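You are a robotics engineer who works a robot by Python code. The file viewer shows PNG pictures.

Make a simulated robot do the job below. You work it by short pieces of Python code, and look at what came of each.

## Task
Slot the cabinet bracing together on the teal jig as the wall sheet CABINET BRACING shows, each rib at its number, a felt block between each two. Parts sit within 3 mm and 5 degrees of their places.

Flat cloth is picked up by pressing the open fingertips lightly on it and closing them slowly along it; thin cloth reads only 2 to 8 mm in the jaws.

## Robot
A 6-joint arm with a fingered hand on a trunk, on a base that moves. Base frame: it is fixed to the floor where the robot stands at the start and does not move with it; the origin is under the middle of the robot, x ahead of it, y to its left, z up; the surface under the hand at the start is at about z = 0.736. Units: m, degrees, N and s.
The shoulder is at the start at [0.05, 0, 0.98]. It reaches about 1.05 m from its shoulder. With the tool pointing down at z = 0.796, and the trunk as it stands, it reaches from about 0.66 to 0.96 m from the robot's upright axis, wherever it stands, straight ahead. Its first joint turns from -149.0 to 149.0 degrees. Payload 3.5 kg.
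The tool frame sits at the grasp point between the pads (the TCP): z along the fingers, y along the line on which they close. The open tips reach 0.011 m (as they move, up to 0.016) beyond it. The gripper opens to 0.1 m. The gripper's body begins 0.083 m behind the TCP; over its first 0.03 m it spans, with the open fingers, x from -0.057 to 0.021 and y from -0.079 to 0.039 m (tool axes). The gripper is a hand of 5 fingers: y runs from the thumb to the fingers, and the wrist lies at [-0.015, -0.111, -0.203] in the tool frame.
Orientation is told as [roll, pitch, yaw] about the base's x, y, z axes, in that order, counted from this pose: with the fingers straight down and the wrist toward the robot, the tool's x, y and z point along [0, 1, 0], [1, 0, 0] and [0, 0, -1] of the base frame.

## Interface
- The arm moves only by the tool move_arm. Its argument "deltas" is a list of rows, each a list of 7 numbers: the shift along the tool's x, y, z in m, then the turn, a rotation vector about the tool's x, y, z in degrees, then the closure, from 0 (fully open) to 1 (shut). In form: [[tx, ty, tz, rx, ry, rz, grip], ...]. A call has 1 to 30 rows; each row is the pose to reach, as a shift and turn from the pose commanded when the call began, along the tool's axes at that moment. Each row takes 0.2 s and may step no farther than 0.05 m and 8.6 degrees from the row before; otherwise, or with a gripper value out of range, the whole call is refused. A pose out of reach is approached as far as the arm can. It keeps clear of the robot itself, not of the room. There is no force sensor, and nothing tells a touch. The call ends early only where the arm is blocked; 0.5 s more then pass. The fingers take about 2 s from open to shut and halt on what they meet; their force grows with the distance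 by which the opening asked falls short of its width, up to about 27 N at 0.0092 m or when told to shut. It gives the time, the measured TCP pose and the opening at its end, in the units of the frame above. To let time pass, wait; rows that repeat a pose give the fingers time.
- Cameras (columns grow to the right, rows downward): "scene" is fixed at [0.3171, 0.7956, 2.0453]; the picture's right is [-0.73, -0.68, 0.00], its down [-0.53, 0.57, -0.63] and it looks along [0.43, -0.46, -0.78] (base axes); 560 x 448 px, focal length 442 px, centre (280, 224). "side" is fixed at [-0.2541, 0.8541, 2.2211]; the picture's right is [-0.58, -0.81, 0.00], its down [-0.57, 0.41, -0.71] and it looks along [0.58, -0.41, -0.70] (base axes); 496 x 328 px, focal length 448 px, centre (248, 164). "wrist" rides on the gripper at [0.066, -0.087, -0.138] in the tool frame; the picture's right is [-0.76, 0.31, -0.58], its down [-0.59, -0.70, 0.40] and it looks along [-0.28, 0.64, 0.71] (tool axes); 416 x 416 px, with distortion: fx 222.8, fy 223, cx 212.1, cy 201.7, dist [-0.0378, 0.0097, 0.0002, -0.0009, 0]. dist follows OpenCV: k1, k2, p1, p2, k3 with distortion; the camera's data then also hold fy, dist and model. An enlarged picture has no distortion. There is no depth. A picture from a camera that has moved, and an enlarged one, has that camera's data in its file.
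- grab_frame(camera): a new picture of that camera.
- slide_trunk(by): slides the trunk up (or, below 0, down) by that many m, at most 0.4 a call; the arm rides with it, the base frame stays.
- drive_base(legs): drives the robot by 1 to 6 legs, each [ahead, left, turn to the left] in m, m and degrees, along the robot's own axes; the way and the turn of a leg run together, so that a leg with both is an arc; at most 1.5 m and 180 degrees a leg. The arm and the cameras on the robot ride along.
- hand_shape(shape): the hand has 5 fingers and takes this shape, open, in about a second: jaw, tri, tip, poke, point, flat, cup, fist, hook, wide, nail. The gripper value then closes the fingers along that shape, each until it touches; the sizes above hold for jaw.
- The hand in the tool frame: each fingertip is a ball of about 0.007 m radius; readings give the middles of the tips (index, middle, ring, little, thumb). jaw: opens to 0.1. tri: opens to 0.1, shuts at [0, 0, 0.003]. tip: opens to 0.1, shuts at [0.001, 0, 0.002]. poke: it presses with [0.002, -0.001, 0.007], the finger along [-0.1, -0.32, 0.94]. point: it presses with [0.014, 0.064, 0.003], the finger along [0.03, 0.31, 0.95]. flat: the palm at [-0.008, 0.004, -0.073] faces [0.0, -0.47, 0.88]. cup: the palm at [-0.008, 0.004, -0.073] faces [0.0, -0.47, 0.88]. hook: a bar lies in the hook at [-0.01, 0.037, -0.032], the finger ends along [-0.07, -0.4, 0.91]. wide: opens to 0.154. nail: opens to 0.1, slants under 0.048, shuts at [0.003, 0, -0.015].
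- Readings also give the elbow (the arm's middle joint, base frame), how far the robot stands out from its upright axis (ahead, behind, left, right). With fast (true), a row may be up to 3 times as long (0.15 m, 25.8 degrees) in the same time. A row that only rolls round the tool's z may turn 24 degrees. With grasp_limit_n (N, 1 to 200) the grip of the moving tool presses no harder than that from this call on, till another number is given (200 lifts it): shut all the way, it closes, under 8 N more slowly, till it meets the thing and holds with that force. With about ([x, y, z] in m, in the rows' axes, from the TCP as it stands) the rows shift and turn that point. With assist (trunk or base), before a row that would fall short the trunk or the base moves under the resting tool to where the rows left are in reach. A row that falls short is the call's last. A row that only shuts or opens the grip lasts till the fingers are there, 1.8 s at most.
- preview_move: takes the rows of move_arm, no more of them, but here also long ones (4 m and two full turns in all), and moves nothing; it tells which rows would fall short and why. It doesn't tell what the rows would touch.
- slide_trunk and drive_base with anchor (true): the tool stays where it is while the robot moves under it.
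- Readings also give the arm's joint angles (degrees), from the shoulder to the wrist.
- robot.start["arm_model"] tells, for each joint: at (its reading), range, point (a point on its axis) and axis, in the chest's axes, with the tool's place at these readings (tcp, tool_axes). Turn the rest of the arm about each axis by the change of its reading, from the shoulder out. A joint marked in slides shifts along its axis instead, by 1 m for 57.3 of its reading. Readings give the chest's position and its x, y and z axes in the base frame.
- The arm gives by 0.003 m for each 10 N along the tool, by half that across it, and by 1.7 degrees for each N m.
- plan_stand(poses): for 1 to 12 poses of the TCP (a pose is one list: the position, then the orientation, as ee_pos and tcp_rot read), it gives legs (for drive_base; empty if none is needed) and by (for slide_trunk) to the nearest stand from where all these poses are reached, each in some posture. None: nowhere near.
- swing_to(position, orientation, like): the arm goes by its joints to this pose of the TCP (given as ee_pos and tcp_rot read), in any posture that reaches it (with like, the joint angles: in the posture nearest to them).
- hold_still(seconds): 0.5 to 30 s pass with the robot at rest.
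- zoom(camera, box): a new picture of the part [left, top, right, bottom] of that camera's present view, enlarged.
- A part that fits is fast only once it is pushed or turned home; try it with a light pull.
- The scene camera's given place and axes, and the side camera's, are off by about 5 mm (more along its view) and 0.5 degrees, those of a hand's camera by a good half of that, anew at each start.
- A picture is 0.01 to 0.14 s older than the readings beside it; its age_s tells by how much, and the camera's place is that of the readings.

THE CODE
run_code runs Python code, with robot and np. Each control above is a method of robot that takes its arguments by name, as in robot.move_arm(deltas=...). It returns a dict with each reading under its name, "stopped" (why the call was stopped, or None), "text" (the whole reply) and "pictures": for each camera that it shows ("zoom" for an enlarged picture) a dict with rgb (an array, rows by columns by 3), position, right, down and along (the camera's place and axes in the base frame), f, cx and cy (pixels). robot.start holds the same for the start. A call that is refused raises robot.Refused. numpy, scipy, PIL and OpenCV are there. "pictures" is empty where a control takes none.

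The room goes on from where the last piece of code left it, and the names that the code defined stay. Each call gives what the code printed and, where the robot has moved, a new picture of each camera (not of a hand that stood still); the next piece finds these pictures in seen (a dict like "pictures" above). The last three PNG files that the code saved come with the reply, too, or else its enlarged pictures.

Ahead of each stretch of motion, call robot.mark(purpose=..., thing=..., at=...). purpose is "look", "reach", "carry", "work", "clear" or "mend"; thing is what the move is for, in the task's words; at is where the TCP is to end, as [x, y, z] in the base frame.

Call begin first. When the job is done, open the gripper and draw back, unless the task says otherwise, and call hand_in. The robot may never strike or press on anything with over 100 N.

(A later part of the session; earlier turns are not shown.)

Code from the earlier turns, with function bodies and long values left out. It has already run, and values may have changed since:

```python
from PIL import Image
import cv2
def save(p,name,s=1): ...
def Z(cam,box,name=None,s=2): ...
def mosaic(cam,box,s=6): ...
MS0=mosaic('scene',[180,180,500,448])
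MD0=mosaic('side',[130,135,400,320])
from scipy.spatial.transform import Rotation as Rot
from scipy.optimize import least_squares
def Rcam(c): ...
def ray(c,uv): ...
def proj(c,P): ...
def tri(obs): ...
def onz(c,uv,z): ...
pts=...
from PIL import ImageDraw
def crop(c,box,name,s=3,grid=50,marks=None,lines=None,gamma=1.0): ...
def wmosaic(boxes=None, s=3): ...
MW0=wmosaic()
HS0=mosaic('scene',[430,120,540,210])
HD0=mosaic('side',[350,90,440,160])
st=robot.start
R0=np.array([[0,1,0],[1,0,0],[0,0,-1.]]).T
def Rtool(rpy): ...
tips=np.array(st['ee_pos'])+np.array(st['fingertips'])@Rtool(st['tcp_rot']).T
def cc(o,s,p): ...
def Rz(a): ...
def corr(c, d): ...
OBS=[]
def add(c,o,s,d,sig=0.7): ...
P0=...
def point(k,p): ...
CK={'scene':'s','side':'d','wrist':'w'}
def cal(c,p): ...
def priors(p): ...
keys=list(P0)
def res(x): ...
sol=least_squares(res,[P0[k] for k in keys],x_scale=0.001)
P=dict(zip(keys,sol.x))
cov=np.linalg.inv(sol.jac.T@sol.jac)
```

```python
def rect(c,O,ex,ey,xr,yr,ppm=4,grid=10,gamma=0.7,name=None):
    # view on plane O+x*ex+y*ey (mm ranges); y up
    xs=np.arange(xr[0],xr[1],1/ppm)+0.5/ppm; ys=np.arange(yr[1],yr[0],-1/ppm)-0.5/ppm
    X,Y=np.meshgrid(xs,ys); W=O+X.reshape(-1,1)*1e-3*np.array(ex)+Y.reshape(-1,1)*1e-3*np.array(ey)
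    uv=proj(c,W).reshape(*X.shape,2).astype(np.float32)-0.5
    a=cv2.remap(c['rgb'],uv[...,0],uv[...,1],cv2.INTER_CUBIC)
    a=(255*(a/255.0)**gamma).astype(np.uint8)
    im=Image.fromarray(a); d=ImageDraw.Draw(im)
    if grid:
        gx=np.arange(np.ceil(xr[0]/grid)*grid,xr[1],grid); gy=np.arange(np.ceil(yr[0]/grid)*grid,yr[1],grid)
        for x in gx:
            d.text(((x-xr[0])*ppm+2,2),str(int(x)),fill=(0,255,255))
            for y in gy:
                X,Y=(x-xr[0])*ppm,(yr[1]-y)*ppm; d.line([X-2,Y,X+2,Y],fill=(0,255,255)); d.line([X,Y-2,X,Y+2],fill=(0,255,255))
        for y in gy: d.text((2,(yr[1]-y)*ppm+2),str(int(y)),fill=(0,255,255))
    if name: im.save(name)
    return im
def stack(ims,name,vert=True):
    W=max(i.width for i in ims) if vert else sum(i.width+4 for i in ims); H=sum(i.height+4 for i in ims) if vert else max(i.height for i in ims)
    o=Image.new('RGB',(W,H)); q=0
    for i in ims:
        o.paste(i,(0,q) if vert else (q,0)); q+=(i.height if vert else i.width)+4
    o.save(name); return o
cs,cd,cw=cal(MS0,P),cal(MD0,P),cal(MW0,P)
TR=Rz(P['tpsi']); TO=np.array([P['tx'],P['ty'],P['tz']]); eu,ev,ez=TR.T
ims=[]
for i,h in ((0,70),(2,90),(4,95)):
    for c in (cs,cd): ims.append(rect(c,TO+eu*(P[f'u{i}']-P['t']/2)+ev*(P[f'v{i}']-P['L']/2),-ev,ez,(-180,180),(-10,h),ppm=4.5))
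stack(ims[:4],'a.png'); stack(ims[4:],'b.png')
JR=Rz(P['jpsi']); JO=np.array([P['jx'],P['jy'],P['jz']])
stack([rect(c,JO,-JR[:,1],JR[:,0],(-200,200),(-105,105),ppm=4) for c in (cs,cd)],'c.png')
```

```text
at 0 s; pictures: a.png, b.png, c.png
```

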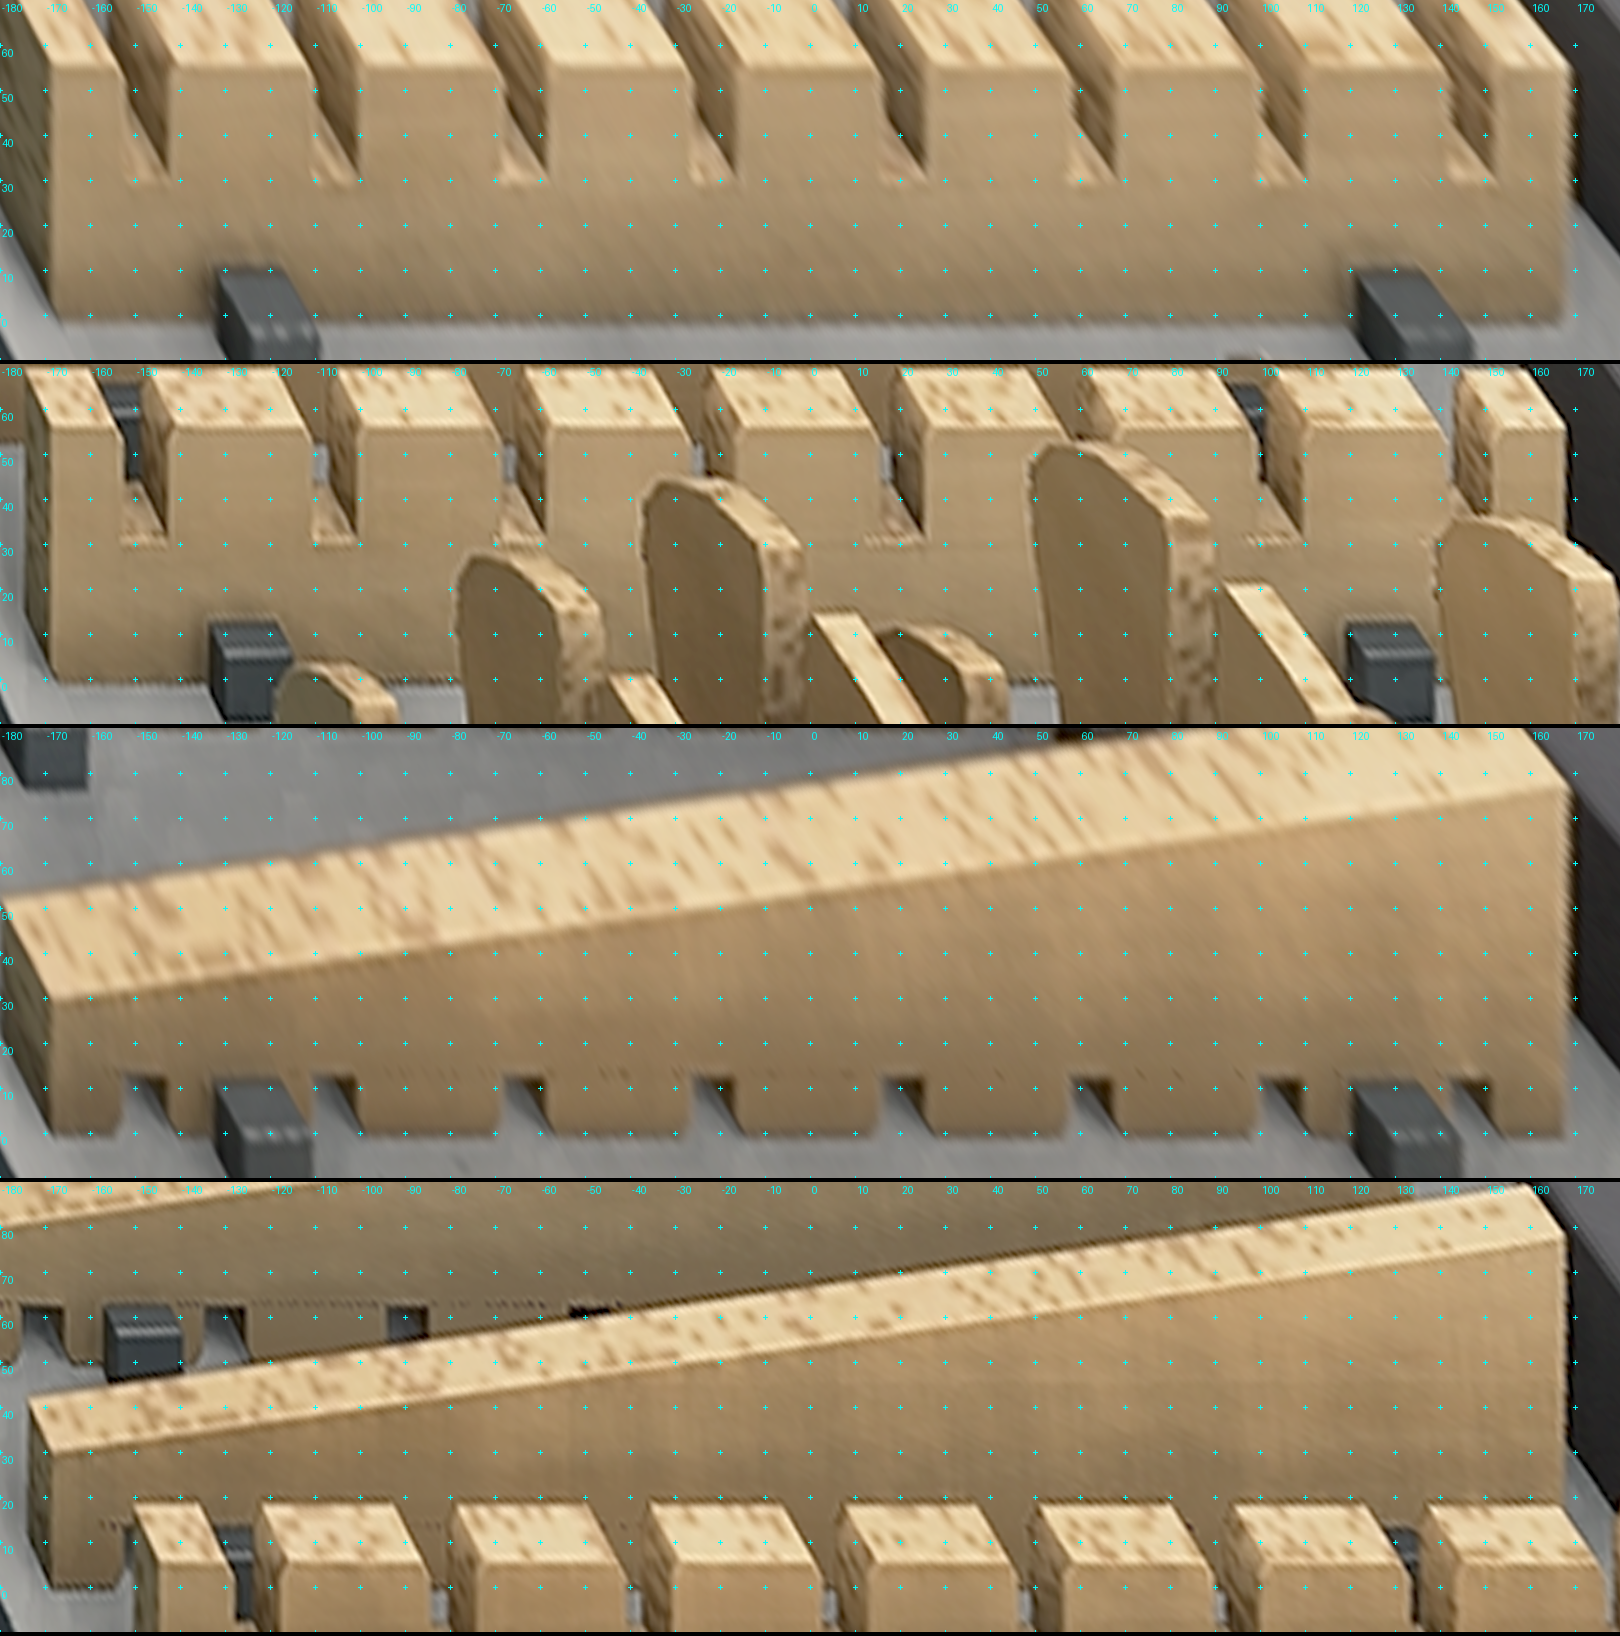

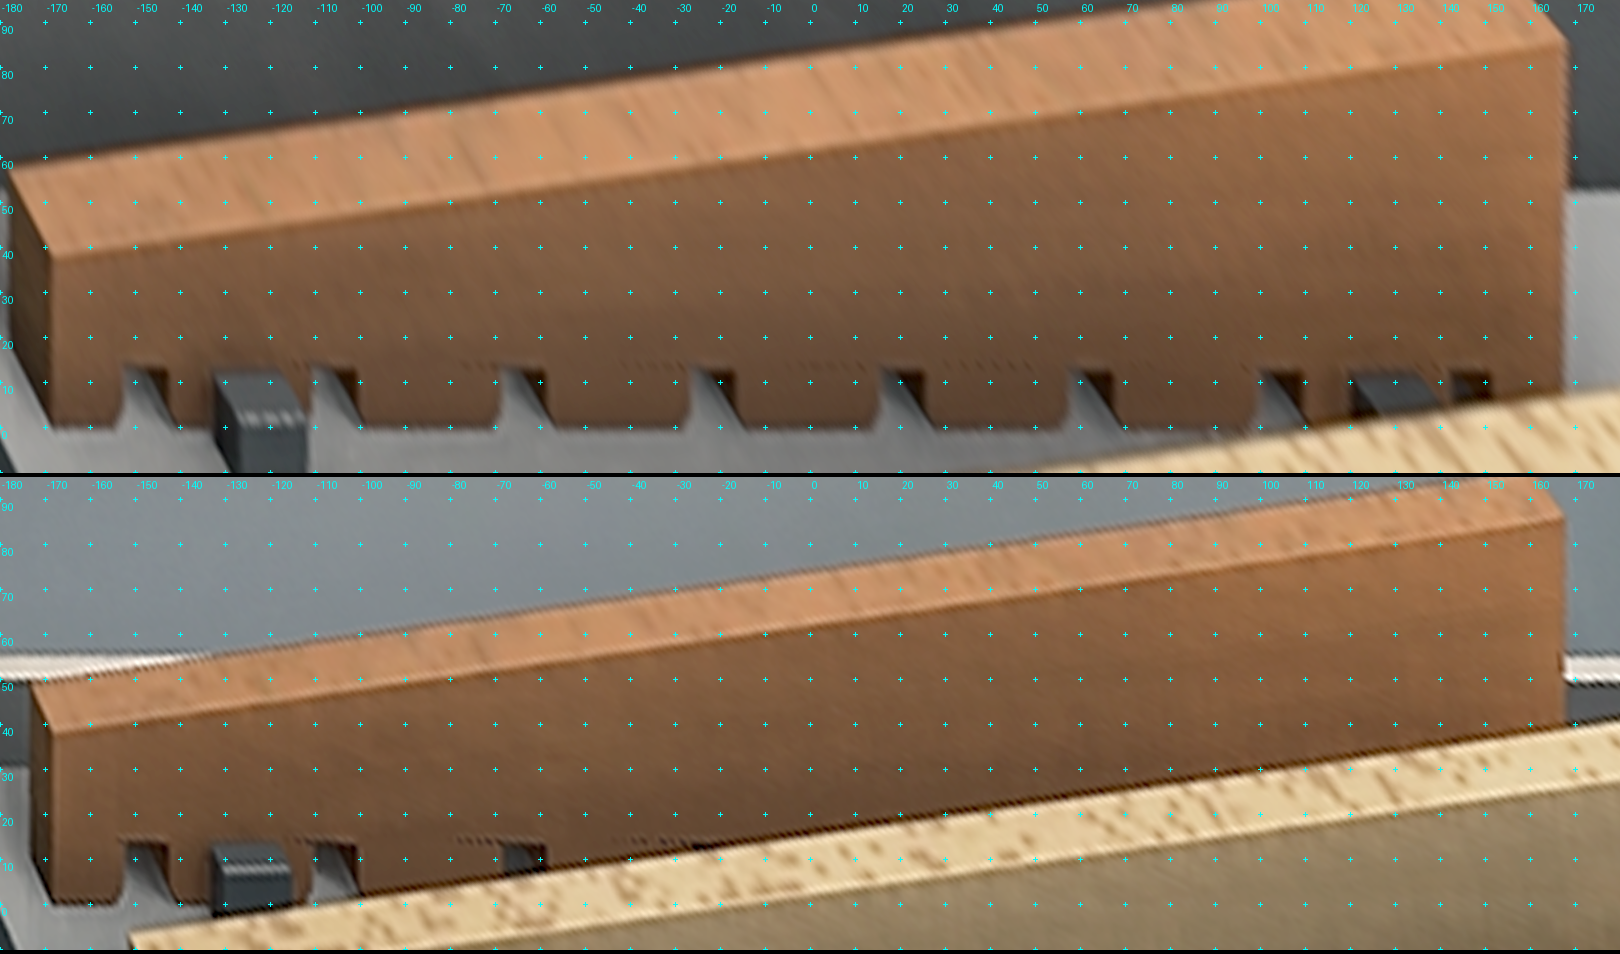

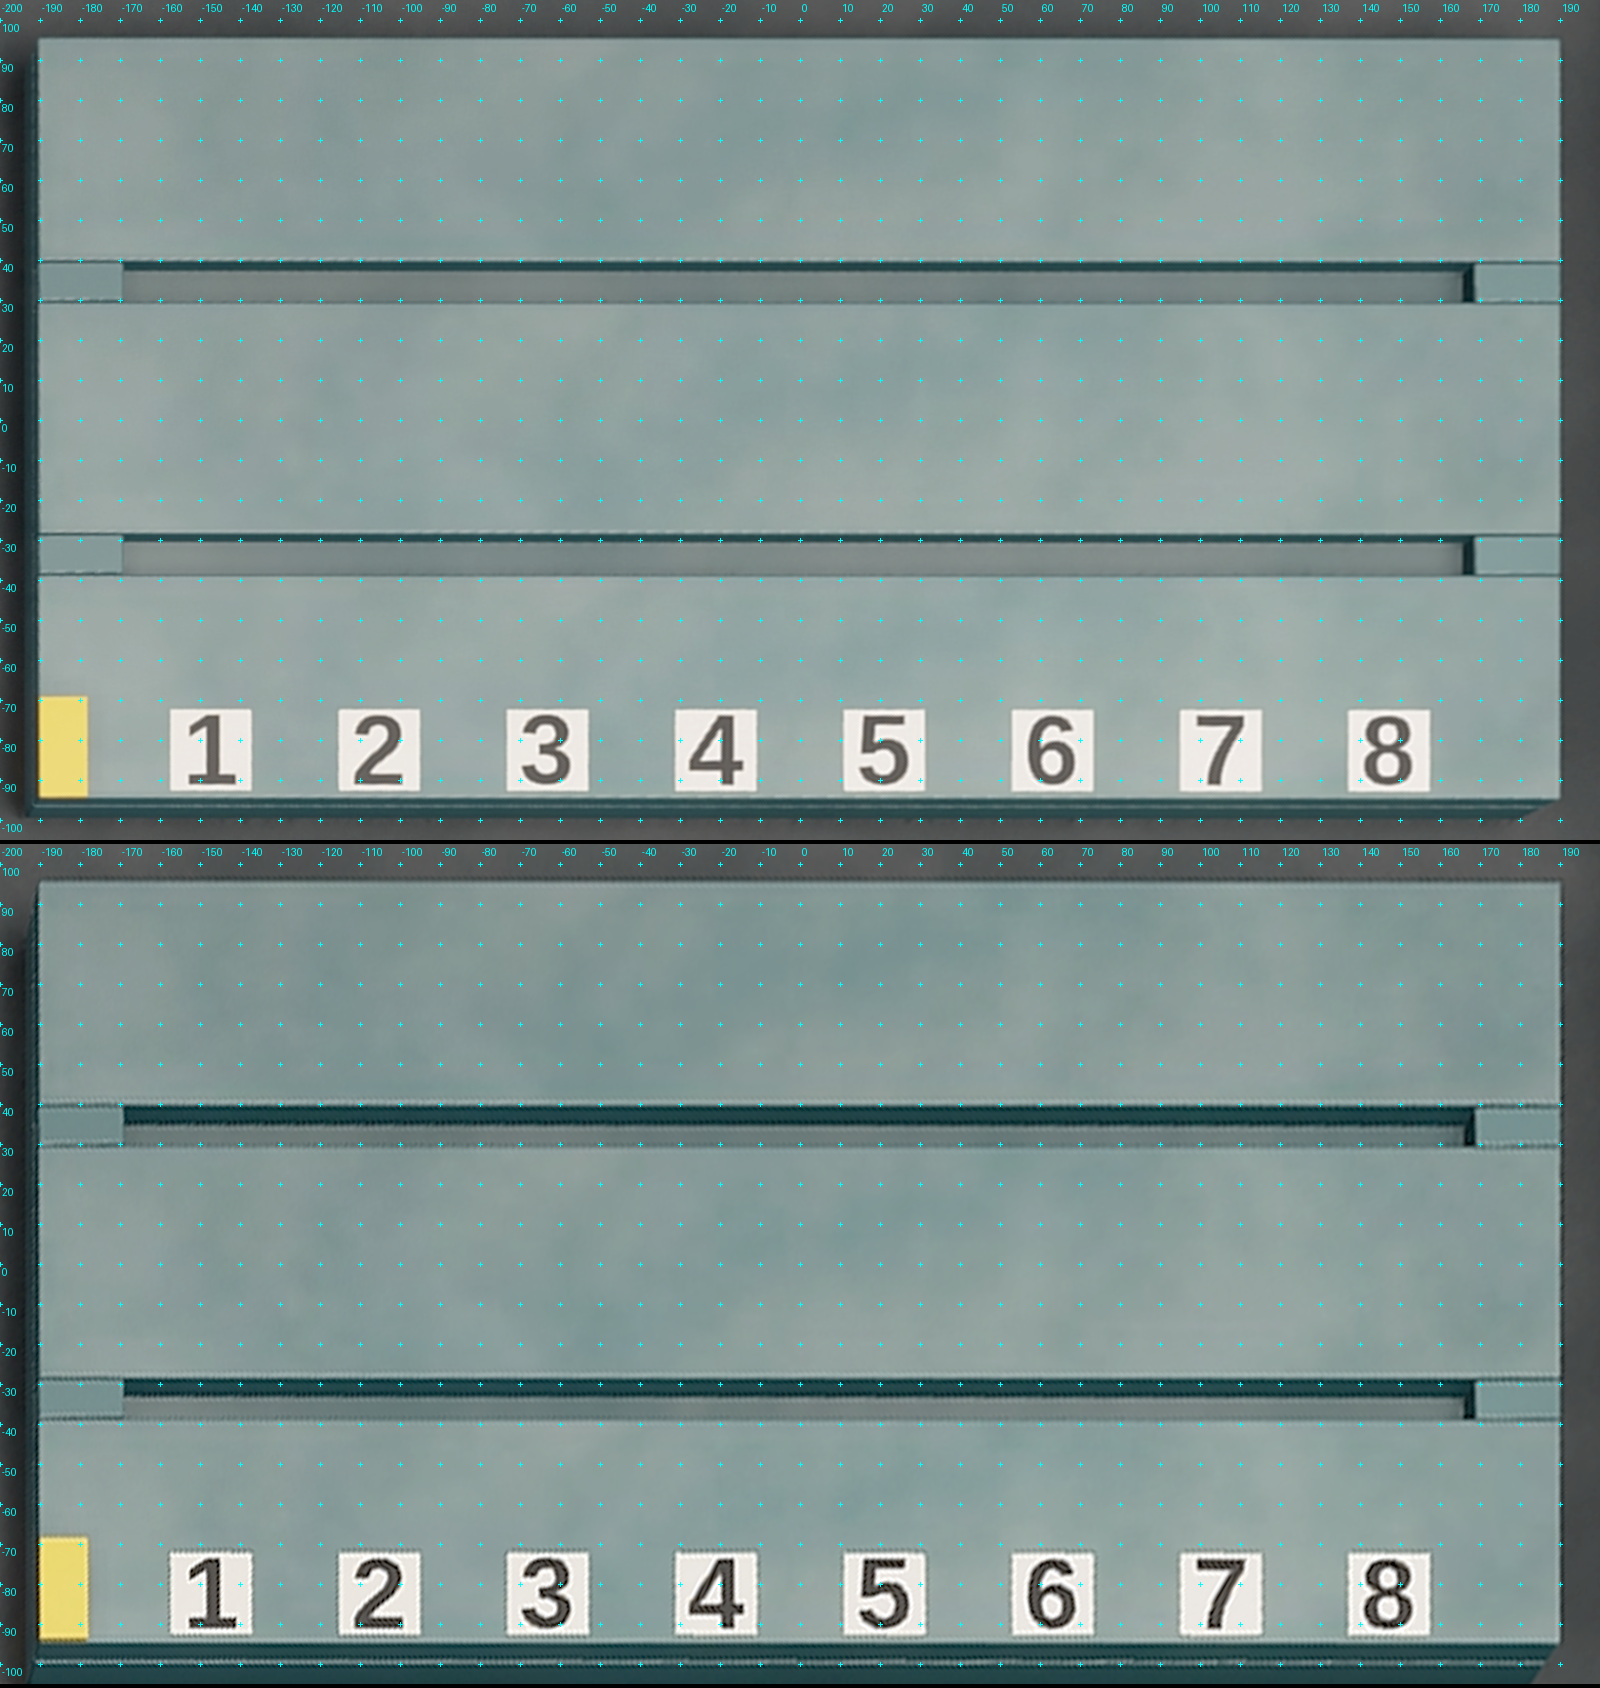

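```python
toT=lambda X:(np.array(X)-TO)@TR*1000
S=lambda p:cc((1040,320),2.5,p); D=lambda p:cc((640,220),3.5,p); D2=lambda p:cc((980,30),3,p)
print('rib2 foot',toT(onz(cs,S((428,1369)),P['tz'])),toT(onz(cs,S((103,1077)),P['tz'])),toT(onz(cd,D((786,997)),P['tz'])))
for n,a,b in [('2',(377,952),D((989,802))),('5',(529,786),D((1183,651))),('6',(1167,217),D2((765,749))),('4',(1268,146),D2((903,716)))]:
    X,e=tri([(cs,S(a)),(cd,b)]); print(n,toT(X),e)
S2=lambda p:cc((1100,40),3,p); W=lambda p:cc((0,320),2.5,p)
for a,b,w in [((528,370),(494,230),(857,401)),((728,515),(621,356),(790,645)) ,((438,438),(405,269),None),((640,588),(530,398),(662,537))]:
    o=[(cs,S2(a)),(cd,D2(b))]
    X,e=tri(o); print('blk',toT(X),e)
ims=[]
v2=toT(onz(cs,S((428,1369)),P['tz']))[1]
for i in range(8):
    ims.append([rect(c,TO+ev*(v2-42*i)/1000+eu*0.09,-eu,ez,(-80,80),(-10,135),ppm=3) for c in (cs,cd)])
a=stack([stack([ims[i][k] for i in rr],'t.png',False) for rr in (range(4),range(4,8)) for k in (0,1)],'a.png')
stack([rect(c,TO+ez*0.05,-ev,eu,(330,510),(0,370),ppm=3) for c in (cs,cd,cw)],'b.png',False)
import os; os.remove('t.png')
```

```text
rib2 foot [ 33.4436 -31.4944  -0.    ] [125.3862 -31.7292  -0.    ] [126.2291 -31.4459  -0.    ]
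2 [ 78.9318 -41.0608 103.6956] [np.float64(0.0874919951319697), np.float64(0.06808288745284417)]
5 [ 78.9774 -83.3425 121.6564] [np.float64(0.2286085435424055), np.float64(0.17810437768760187)]
6 [  78.4515 -293.3216  128.1035] [np.float64(0.14216097814098774), np.float64(0.11267741851338861)]
4 [  78.8023 -335.6534  115.8011] [np.float64(0.09654979729896321), np.float64(0.07692674662765549)]
blk [ 305.8055 -398.9155   54.0139] [np.float64(0.2913897217887713), np.float64(0.23488703967348395)]
blk [ 254.5139 -400.2971   51.7896] [np.float64(0.03630792862732249), np.float64(0.02929758853605658)]
blk [ 306.5244 -371.5212   52.9545] [np.float64(0.344834135952352), np.float64(0.27755160766622217)]
blk [ 253.8723 -371.3405   52.0923] [np.float64(0.11547447261442872), np.float64(0.09300891668500812)]
at 0 s; pictures: a.png, b.png
```

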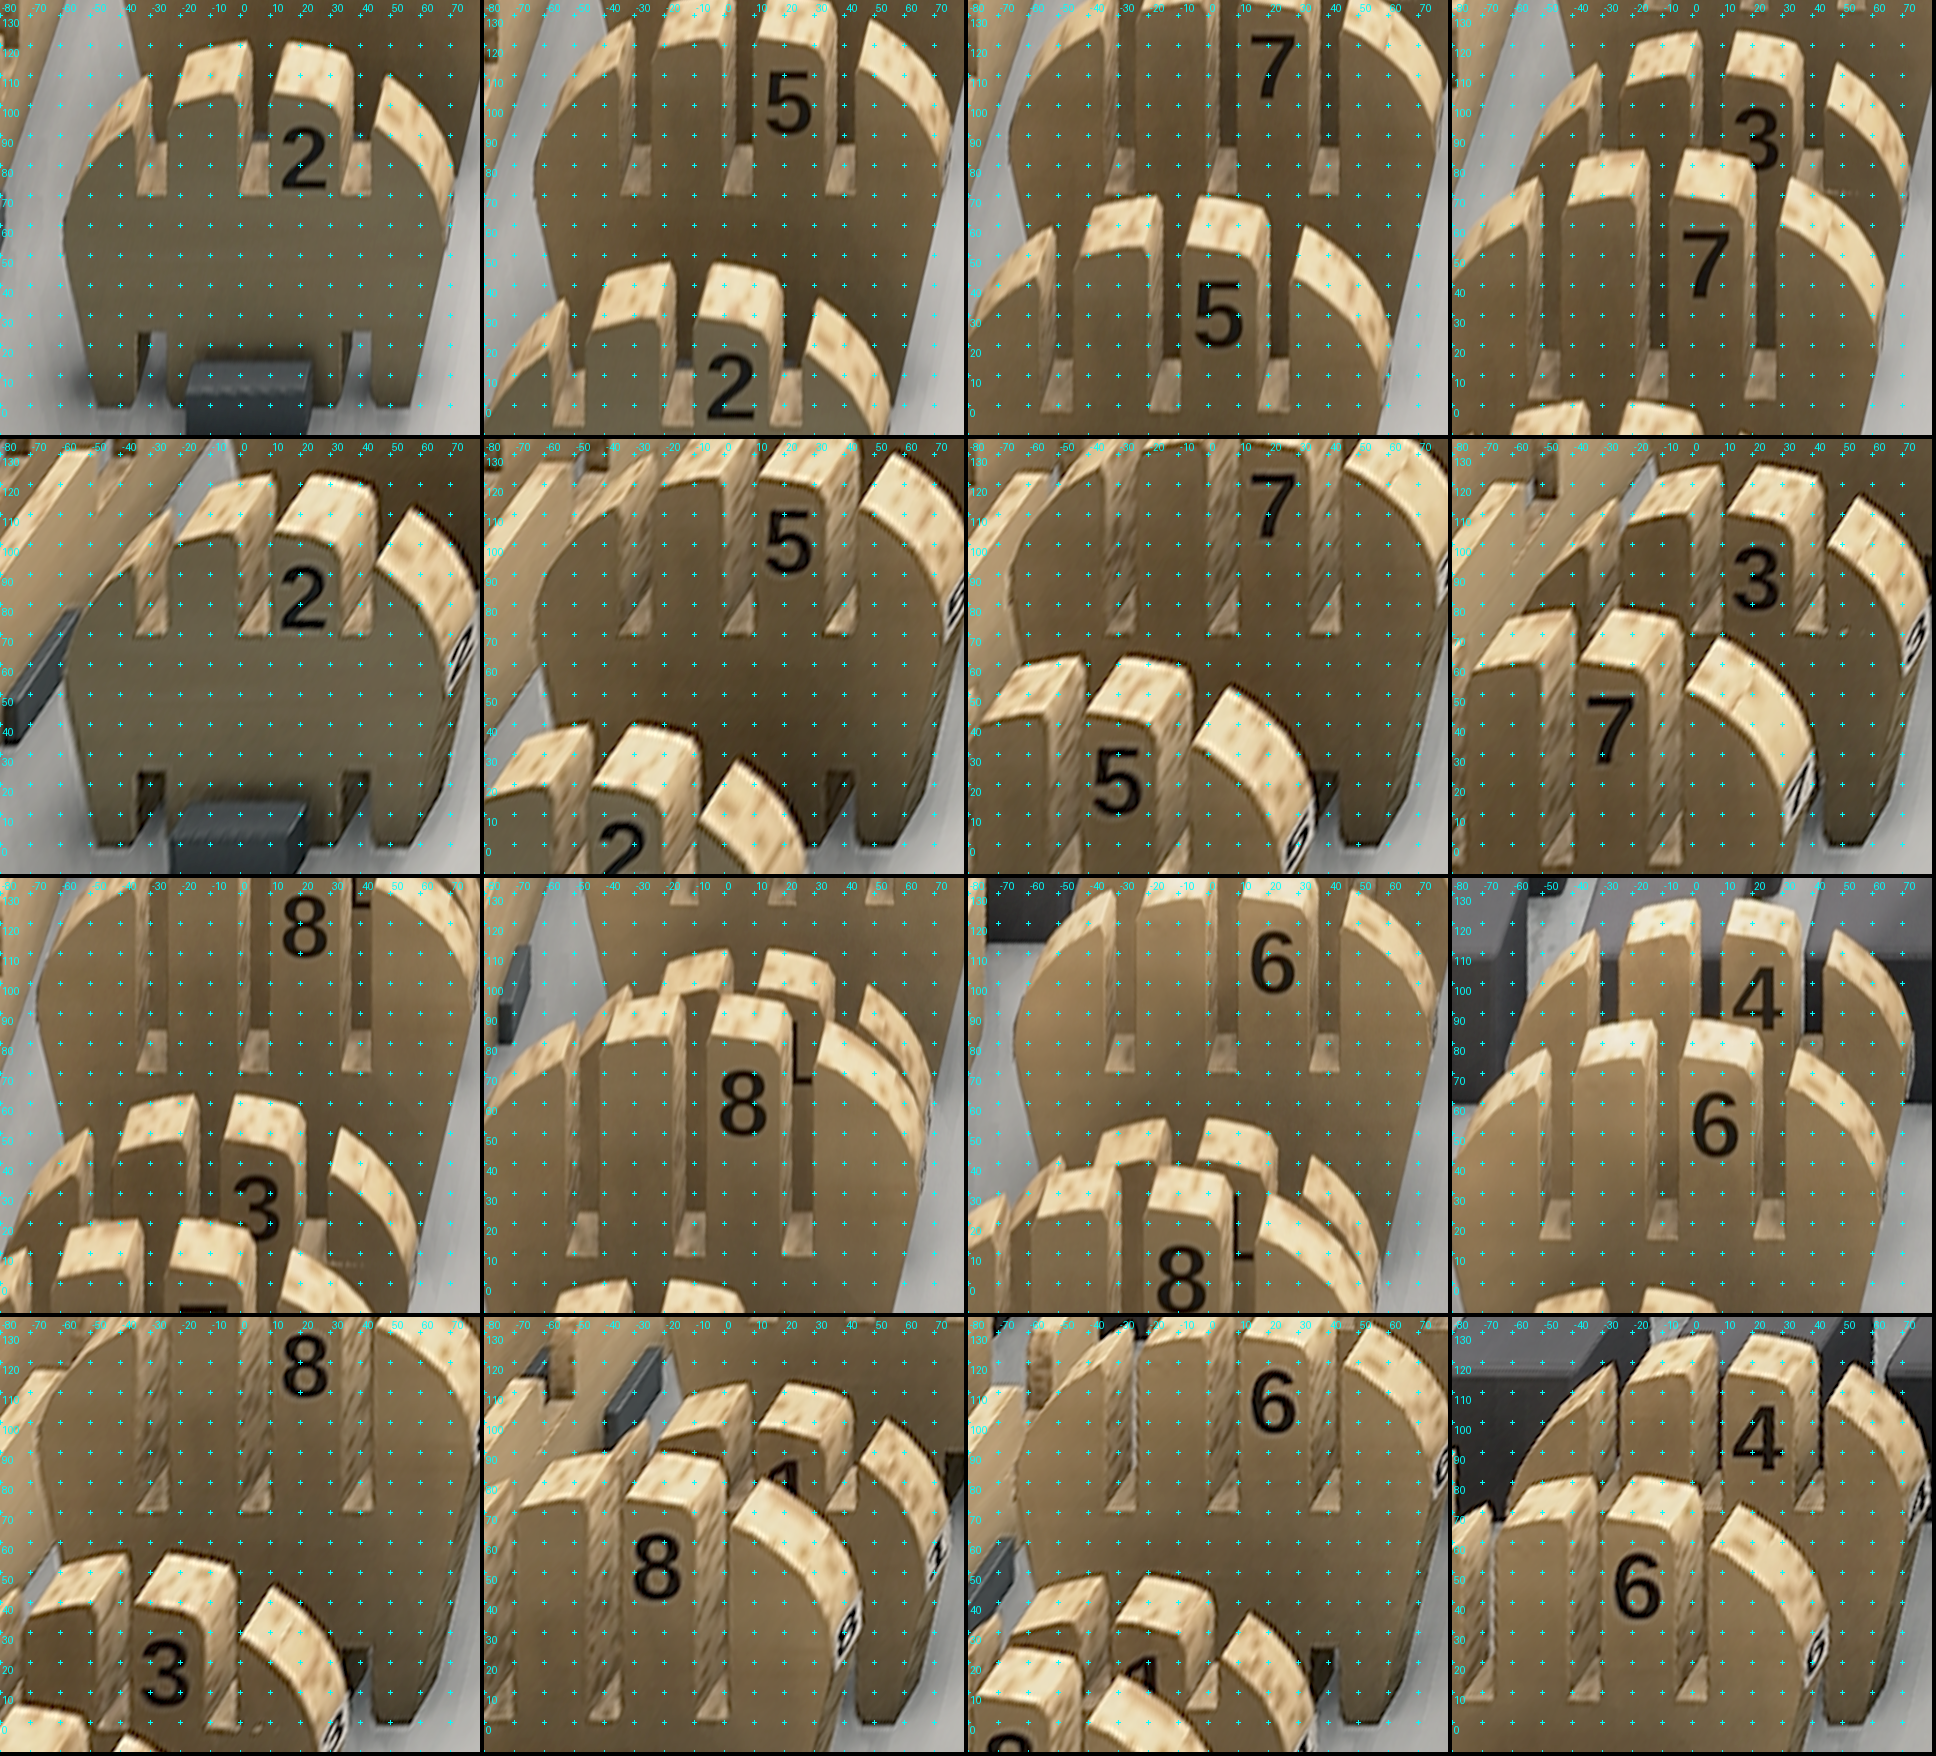

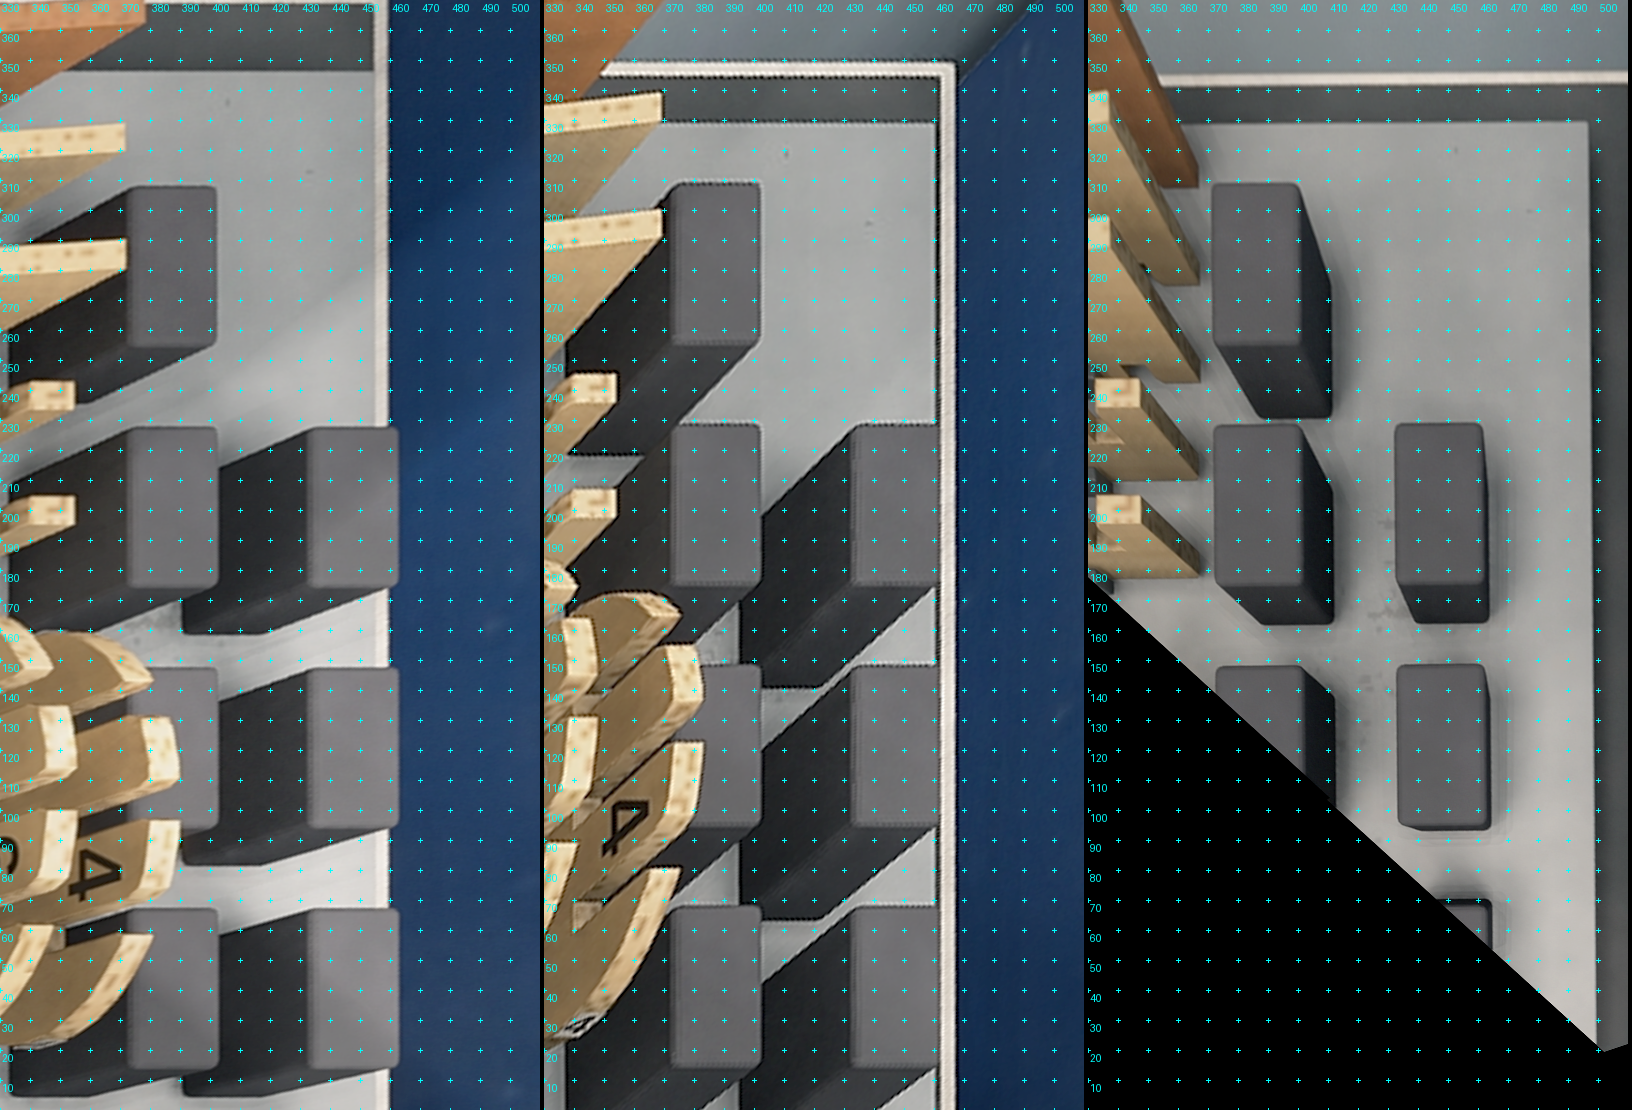

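```python
src=r'''
import numpy as np, cv2
from scipy.ndimage import map_coordinates
class Prism:
    # outline in local (x,z) mm, extruded along local y by +-t/2. pose R,p (m)
    def __init__(s,poly,t,skip=(),cross=True):
        s.poly=np.array(poly,float); s.t=t; s.lo=s.poly.min(0); s.hi=s.poly.max(0)
        s.k=4; sz=np.ceil((s.hi-s.lo)*s.k).astype(int)+3
        s.mask=np.zeros((sz[1],sz[0]),np.uint8)
        cv2.fillPoly(s.mask,[np.round(((s.poly-s.lo)*s.k+1)*16).astype(np.int32)],1,shift=4)
        s.mask=cv2.erode(s.mask,np.ones((3,3),np.uint8))
        E=[]; n=len(s.poly)
        for i in range(n):
            a,b=s.poly[i],s.poly[(i+1)%n]
            if i in skip: continue
            for y in (-t/2,t/2): E.append(([a[0],y,a[1]],[b[0],y,b[1]]))
            if cross:
                c=s.poly[i-1]; d1=(a-c)/np.linalg.norm(a-c); d2=(b-a)/np.linalg.norm(b-a)
                if d1@d2<0.45: E.append(([a[0],-t/2,a[1]],[a[0],t/2,a[1]]))
        s.E=np.array(E)*1e-3
    def blocks(s,R,p,X,C,eps=0.0008):
        x=(X-p)@R*1000; c=(C-p)@R*1000; d=c-x; L=np.linalg.norm(d,axis=1); d/=L[:,None]
        lo=np.array([s.lo[0],-s.t/2+0.15,s.lo[1]]); hi=np.array([s.hi[0],s.t/2-0.15,s.hi[1]])
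        with np.errstate(divide='ignore',invalid='ignore'):
            t1=(lo-x)/d; t2=(hi-x)/d
        tn=np.maximum(np.nanmax(np.minimum(t1,t2),1),eps*1000); tf=np.minimum(np.nanmin(np.maximum(t1,t2),1),L)
        out=np.zeros(len(X),bool); ii=np.where(tf>tn)[0]
        if len(ii):
            T=tn[ii,None]+(tf-tn)[ii,None]*np.linspace(0.01,0.99,20)
            q=x[ii,None,:]+T[...,None]*d[ii,None,:]
            ix=np.clip(np.round((q[...,0]-s.lo[0])*s.k+1).astype(int),0,s.mask.shape[1]-1); iz=np.clip(np.round((q[...,2]-s.lo[1])*s.k+1).astype(int),0,s.mask.shape[0]-1)
            out[ii]=s.mask[iz,ix].any(1)
        return out
def samples(E,step=0.003,margin=0.0012):
    X=[];D=[];I=[];F=[]
    for i,(a,b) in enumerate(E):
        L=np.linalg.norm(b-a)
        if L<0.004: continue
        n=max(1,int(round((L-2*margin)/step))); f=(margin+(np.arange(n)+0.5)*(L-2*margin)/n)/L
        X.append(a+f[:,None]*(b-a)); D.append(np.tile((b-a)/L,(n,1))); I.append(np.full(n,i)); F.append(f)
    return np.vstack(X),np.vstack(D),np.concatenate(I),np.concatenate(F)
def edge_search(img,uv,nrm,rng,along=2.0,sig=0.8):
    # img float HxWx3; returns offset along nrm and strength
    s=np.arange(-rng-2,rng+2.01,0.5); tg=np.c_[-nrm[:,1],nrm[:,0]]
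    a=np.linspace(-along,along,5)
    Q=uv[:,None,None,:]+s[None,:,None,None]*nrm[:,None,None,:]+a[None,None,:,None]*tg[:,None,None,:]-0.5
    Q=Q.astype(np.float32); n=len(uv)
    pr=np.concatenate([cv2.remap(img,Q[i:i+20000,...,0].reshape(-1,len(s)*5),Q[i:i+20000,...,1].reshape(-1,len(s)*5),cv2.INTER_LINEAR) for i in range(0,n,20000)]).reshape(n,len(s),5,3).mean(2)
    from scipy.ndimage import gaussian_filter1d
    g=np.linalg.norm(gaussian_filter1d(pr,sig*2,axis=1,order=1,mode='nearest'),axis=2)*2
    pk=np.zeros_like(g,bool); pk[:,1:-1]=(g[:,1:-1]>=g[:,:-2])&(g[:,1:-1]>g[:,2:]); pk[:,np.abs(s)>rng]=False
    sc=np.where(pk,np.minimum(g,25)**0.7*np.exp(-0.5*(s/(0.8*rng))**2),0); j=sc.argmax(1).clip(1,len(s)-2); r=np.arange(n)
    y0,y1,y2=g[r,j-1],g[r,j],g[r,j+1]; dd=np.where(np.abs(y0-2*y1+y2)>1e-9,0.5*(y0-y2)/(y0-2*y1+y2-1e-12),0).clip(-1,1)
    return s[j]+0.5*dd,np.where(sc.max(1)>0,y1,0)
'''
open('geo.py','w').write(src); exec(src)
def slots(xs,z0,depth,w,ch,sgn):
    o=[]
    for x in xs: o+=[(x-sgn*(w/2+ch),z0),(x-sgn*w/2,z0+np.sign(depth)*ch*1.6),(x-sgn*w/2,z0+depth),(x+sgn*w/2,z0+depth),(x+sgn*w/2,z0+np.sign(depth)*ch*1.6),(x+sgn*(w/2+ch),z0)]
    return o
XS=[-147+42*i for i in range(8)]
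def comb_poly(g): return [(-g['L']/2,0),(g['L']/2,0),(g['L']/2,g['hc'])]+slots(XS[::-1],g['hc'],g['hs']-g['hc'],g['w'],1.6,-1)+[(-g['L']/2,g['hc'])]
def rail_poly(g,k): return [(-g['L']/2,0)]+slots(XS,0,g['dr'],g['w'],1.6,1)+[(g['L']/2,0),(g['L']/2,g[k+'R']),(-g['L']/2,g[k+'L'])]
def rib_poly(g,n):
    H=g['H0']+g['dH']*n; a=g['a0']+g['da']*n; z0=g['z0']+g['dz']*n; w=g['w']/2; top=lambda x:z0+(H-z0)*np.sqrt(max(0,1-(x/a)**2))
    o=[(-g['b'],0)]+slots([-34,34],0,g['db'],g['w'],1.6,1)+[(g['b'],0)]
    arc=[(a*np.cos(t),top(a*np.cos(t))) for t in np.linspace(0,np.arccos((34+w+1.6)/a),6)]
    R=arc+[(34+w,top(34+w+1.6)-2.5),(34+w,g['zt']),(34-w,g['zt']),(34-w,top(34-w-1.6)-2.5),(34-w-1.6,top(34-w-1.6)),(17,top(17)),(w+1.6,top(w+1.6)),(w,top(w+1.6)-2.5),(w,g['zt'])]
    return o+R+[(-x,z) for x,z in R[::-1]]
def box_poly(a,h,z=0): return [(-a/2,z),(a/2,z),(a/2,z+h),(-a/2,z+h)]
G=dict(t=9.0,L=336.0,hc=56,hs=30,w=9.8,dr=13,rL=30,rR=78,sL=38,sR=86,H0=92.3,dH=6,a0=60.3,da=1.6,z0=50,dz=5,b=52,db=25,zt=70,bl=54,bw=30,bh=52,gw=10.2,gl=337.6,gd=6)
def shapes(g):
    S={'comb':Prism(comb_poly(g),g['t']),'rail':Prism(rail_poly(g,'r'),g['t']),'spine':Prism(rail_poly(g,'s'),g['t']),'blk':Prism(box_poly(g['bl'],g['bh']),g['bw'])}
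    for n in range(1,9): S[f'rib{n}']=Prism(rib_poly(g,n),g['t'])
    return S
def jig_edges(g):
    E=[]
    def rc(x0,x1,y0,y1,z=0): 
        q=[(x0,y0,z),(x1,y0,z),(x1,y1,z),(x0,y1,z)]; E.extend([(q[i],q[(i+1)%4]) for i in range(4)])
    rc(-190,190,-95,95)
    for x in XS: rc(x-10,x+10,-93+g.get('lb',0),-73+g.get('lb',0))
    for y in (-34,34):
        E.append(((-g['gl']/2,y+g['gw']/2,0),(g['gl']/2,y+g['gw']/2,0))); E.append(((-g['gl']/2,y-g['gw']/2,0),(g['gl']/2,y-g['gw']/2,0)))
        E.append(((g['gl']/2,y-g['gw']/2,0),(g['gl']/2,y+g['gw']/2,0)));E.append(((-g['gl']/2,y-g['gw']/2,0),(-g['gl']/2,y+g['gw']/2,0)))
    return np.array(E,float)*1e-3
def tray_edges(g):
    q=[(0,0,0),(500,0,0),(500,370,0),(0,370,0)]; return np.array([(q[i],q[(i+1)%4]) for i in range(4)],float)*1e-3
# bench axes: local x = to the right (-v), local y = away (u)
def frame(psi): return Rz(psi-np.pi/2)
RIBORD=[2,5,7,3,8,1,6,4]
Q0={k:P[k] for k in P if k[0] in 'sdw' and k[1:].isdigit()}
Q0.update(tx=P['tx'],ty=P['ty'],tz=P['tz'],tpsi=P['tpsi'],jx=P['jx'],jy=P['jy'],jz=P['jz'],jpsi=P['jpsi'])
RACK={'combA':('comb',181,198),'combB':('comb',181,236),'railA':('rail',181,274),'railB':('rail',181,312),'spine':('spine',181,350)}
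for i,n in enumerate(RIBORD): RACK[f'rib{n}']=(f'rib{n}',36+42*i,85)
for i,(v,u) in enumerate([(385,280),(385,200),(445,200),(385,120),(445,120),(385,40),(445,40)]): RACK[f'blk{i}']=('blk',v,u)
def rackpose(k,q):
    sh,x,y=RACK[k]; F=frame(q['tpsi']); p=np.array([q['tx'],q['ty'],q['tz']])+F@np.array([x,y,0])*1e-3
    return (F@Rz(-np.pi/2) if sh[:3] in('rib','blk') else F),p
SH=shapes(G)
def visible(X,C,occ):
    v=np.ones(len(X),bool)
    for pr,R,p in occ: v&=~pr.blocks(R,p,X,C)
    return v
def overlay(c,items,occ,box,name,s=2,gamma=0.8):
    L=[]
    for E,R,p,col in items:
        X,Dd,_,_=samples(E,0.002,0.0); X=X@R.T+p; Dd=Dd@R.T; v=visible(X,c['position'],occ)&((X-c['position'])@c['along']>0.03)
        if v.any():
            a=proj(c,X[v]-Dd[v]*0.0005); b=proj(c,X[v]+Dd[v]*0.0005); L+=[(x,y,col) for x,y in zip(a,b)]
    return crop(c,box,name,s,grid=0,lines=L,gamma=gamma)
occ=[(SH[RACK[k][0]],*rackpose(k,Q0)) for k in RACK]
items=[(pr.E,R,p,(255,0,0)) for pr,R,p in occ]
overlay(cs,items,occ,[720,100,1760,900],'a.png',1.8)
```

```text
at 0 s; pictures: a.png
```

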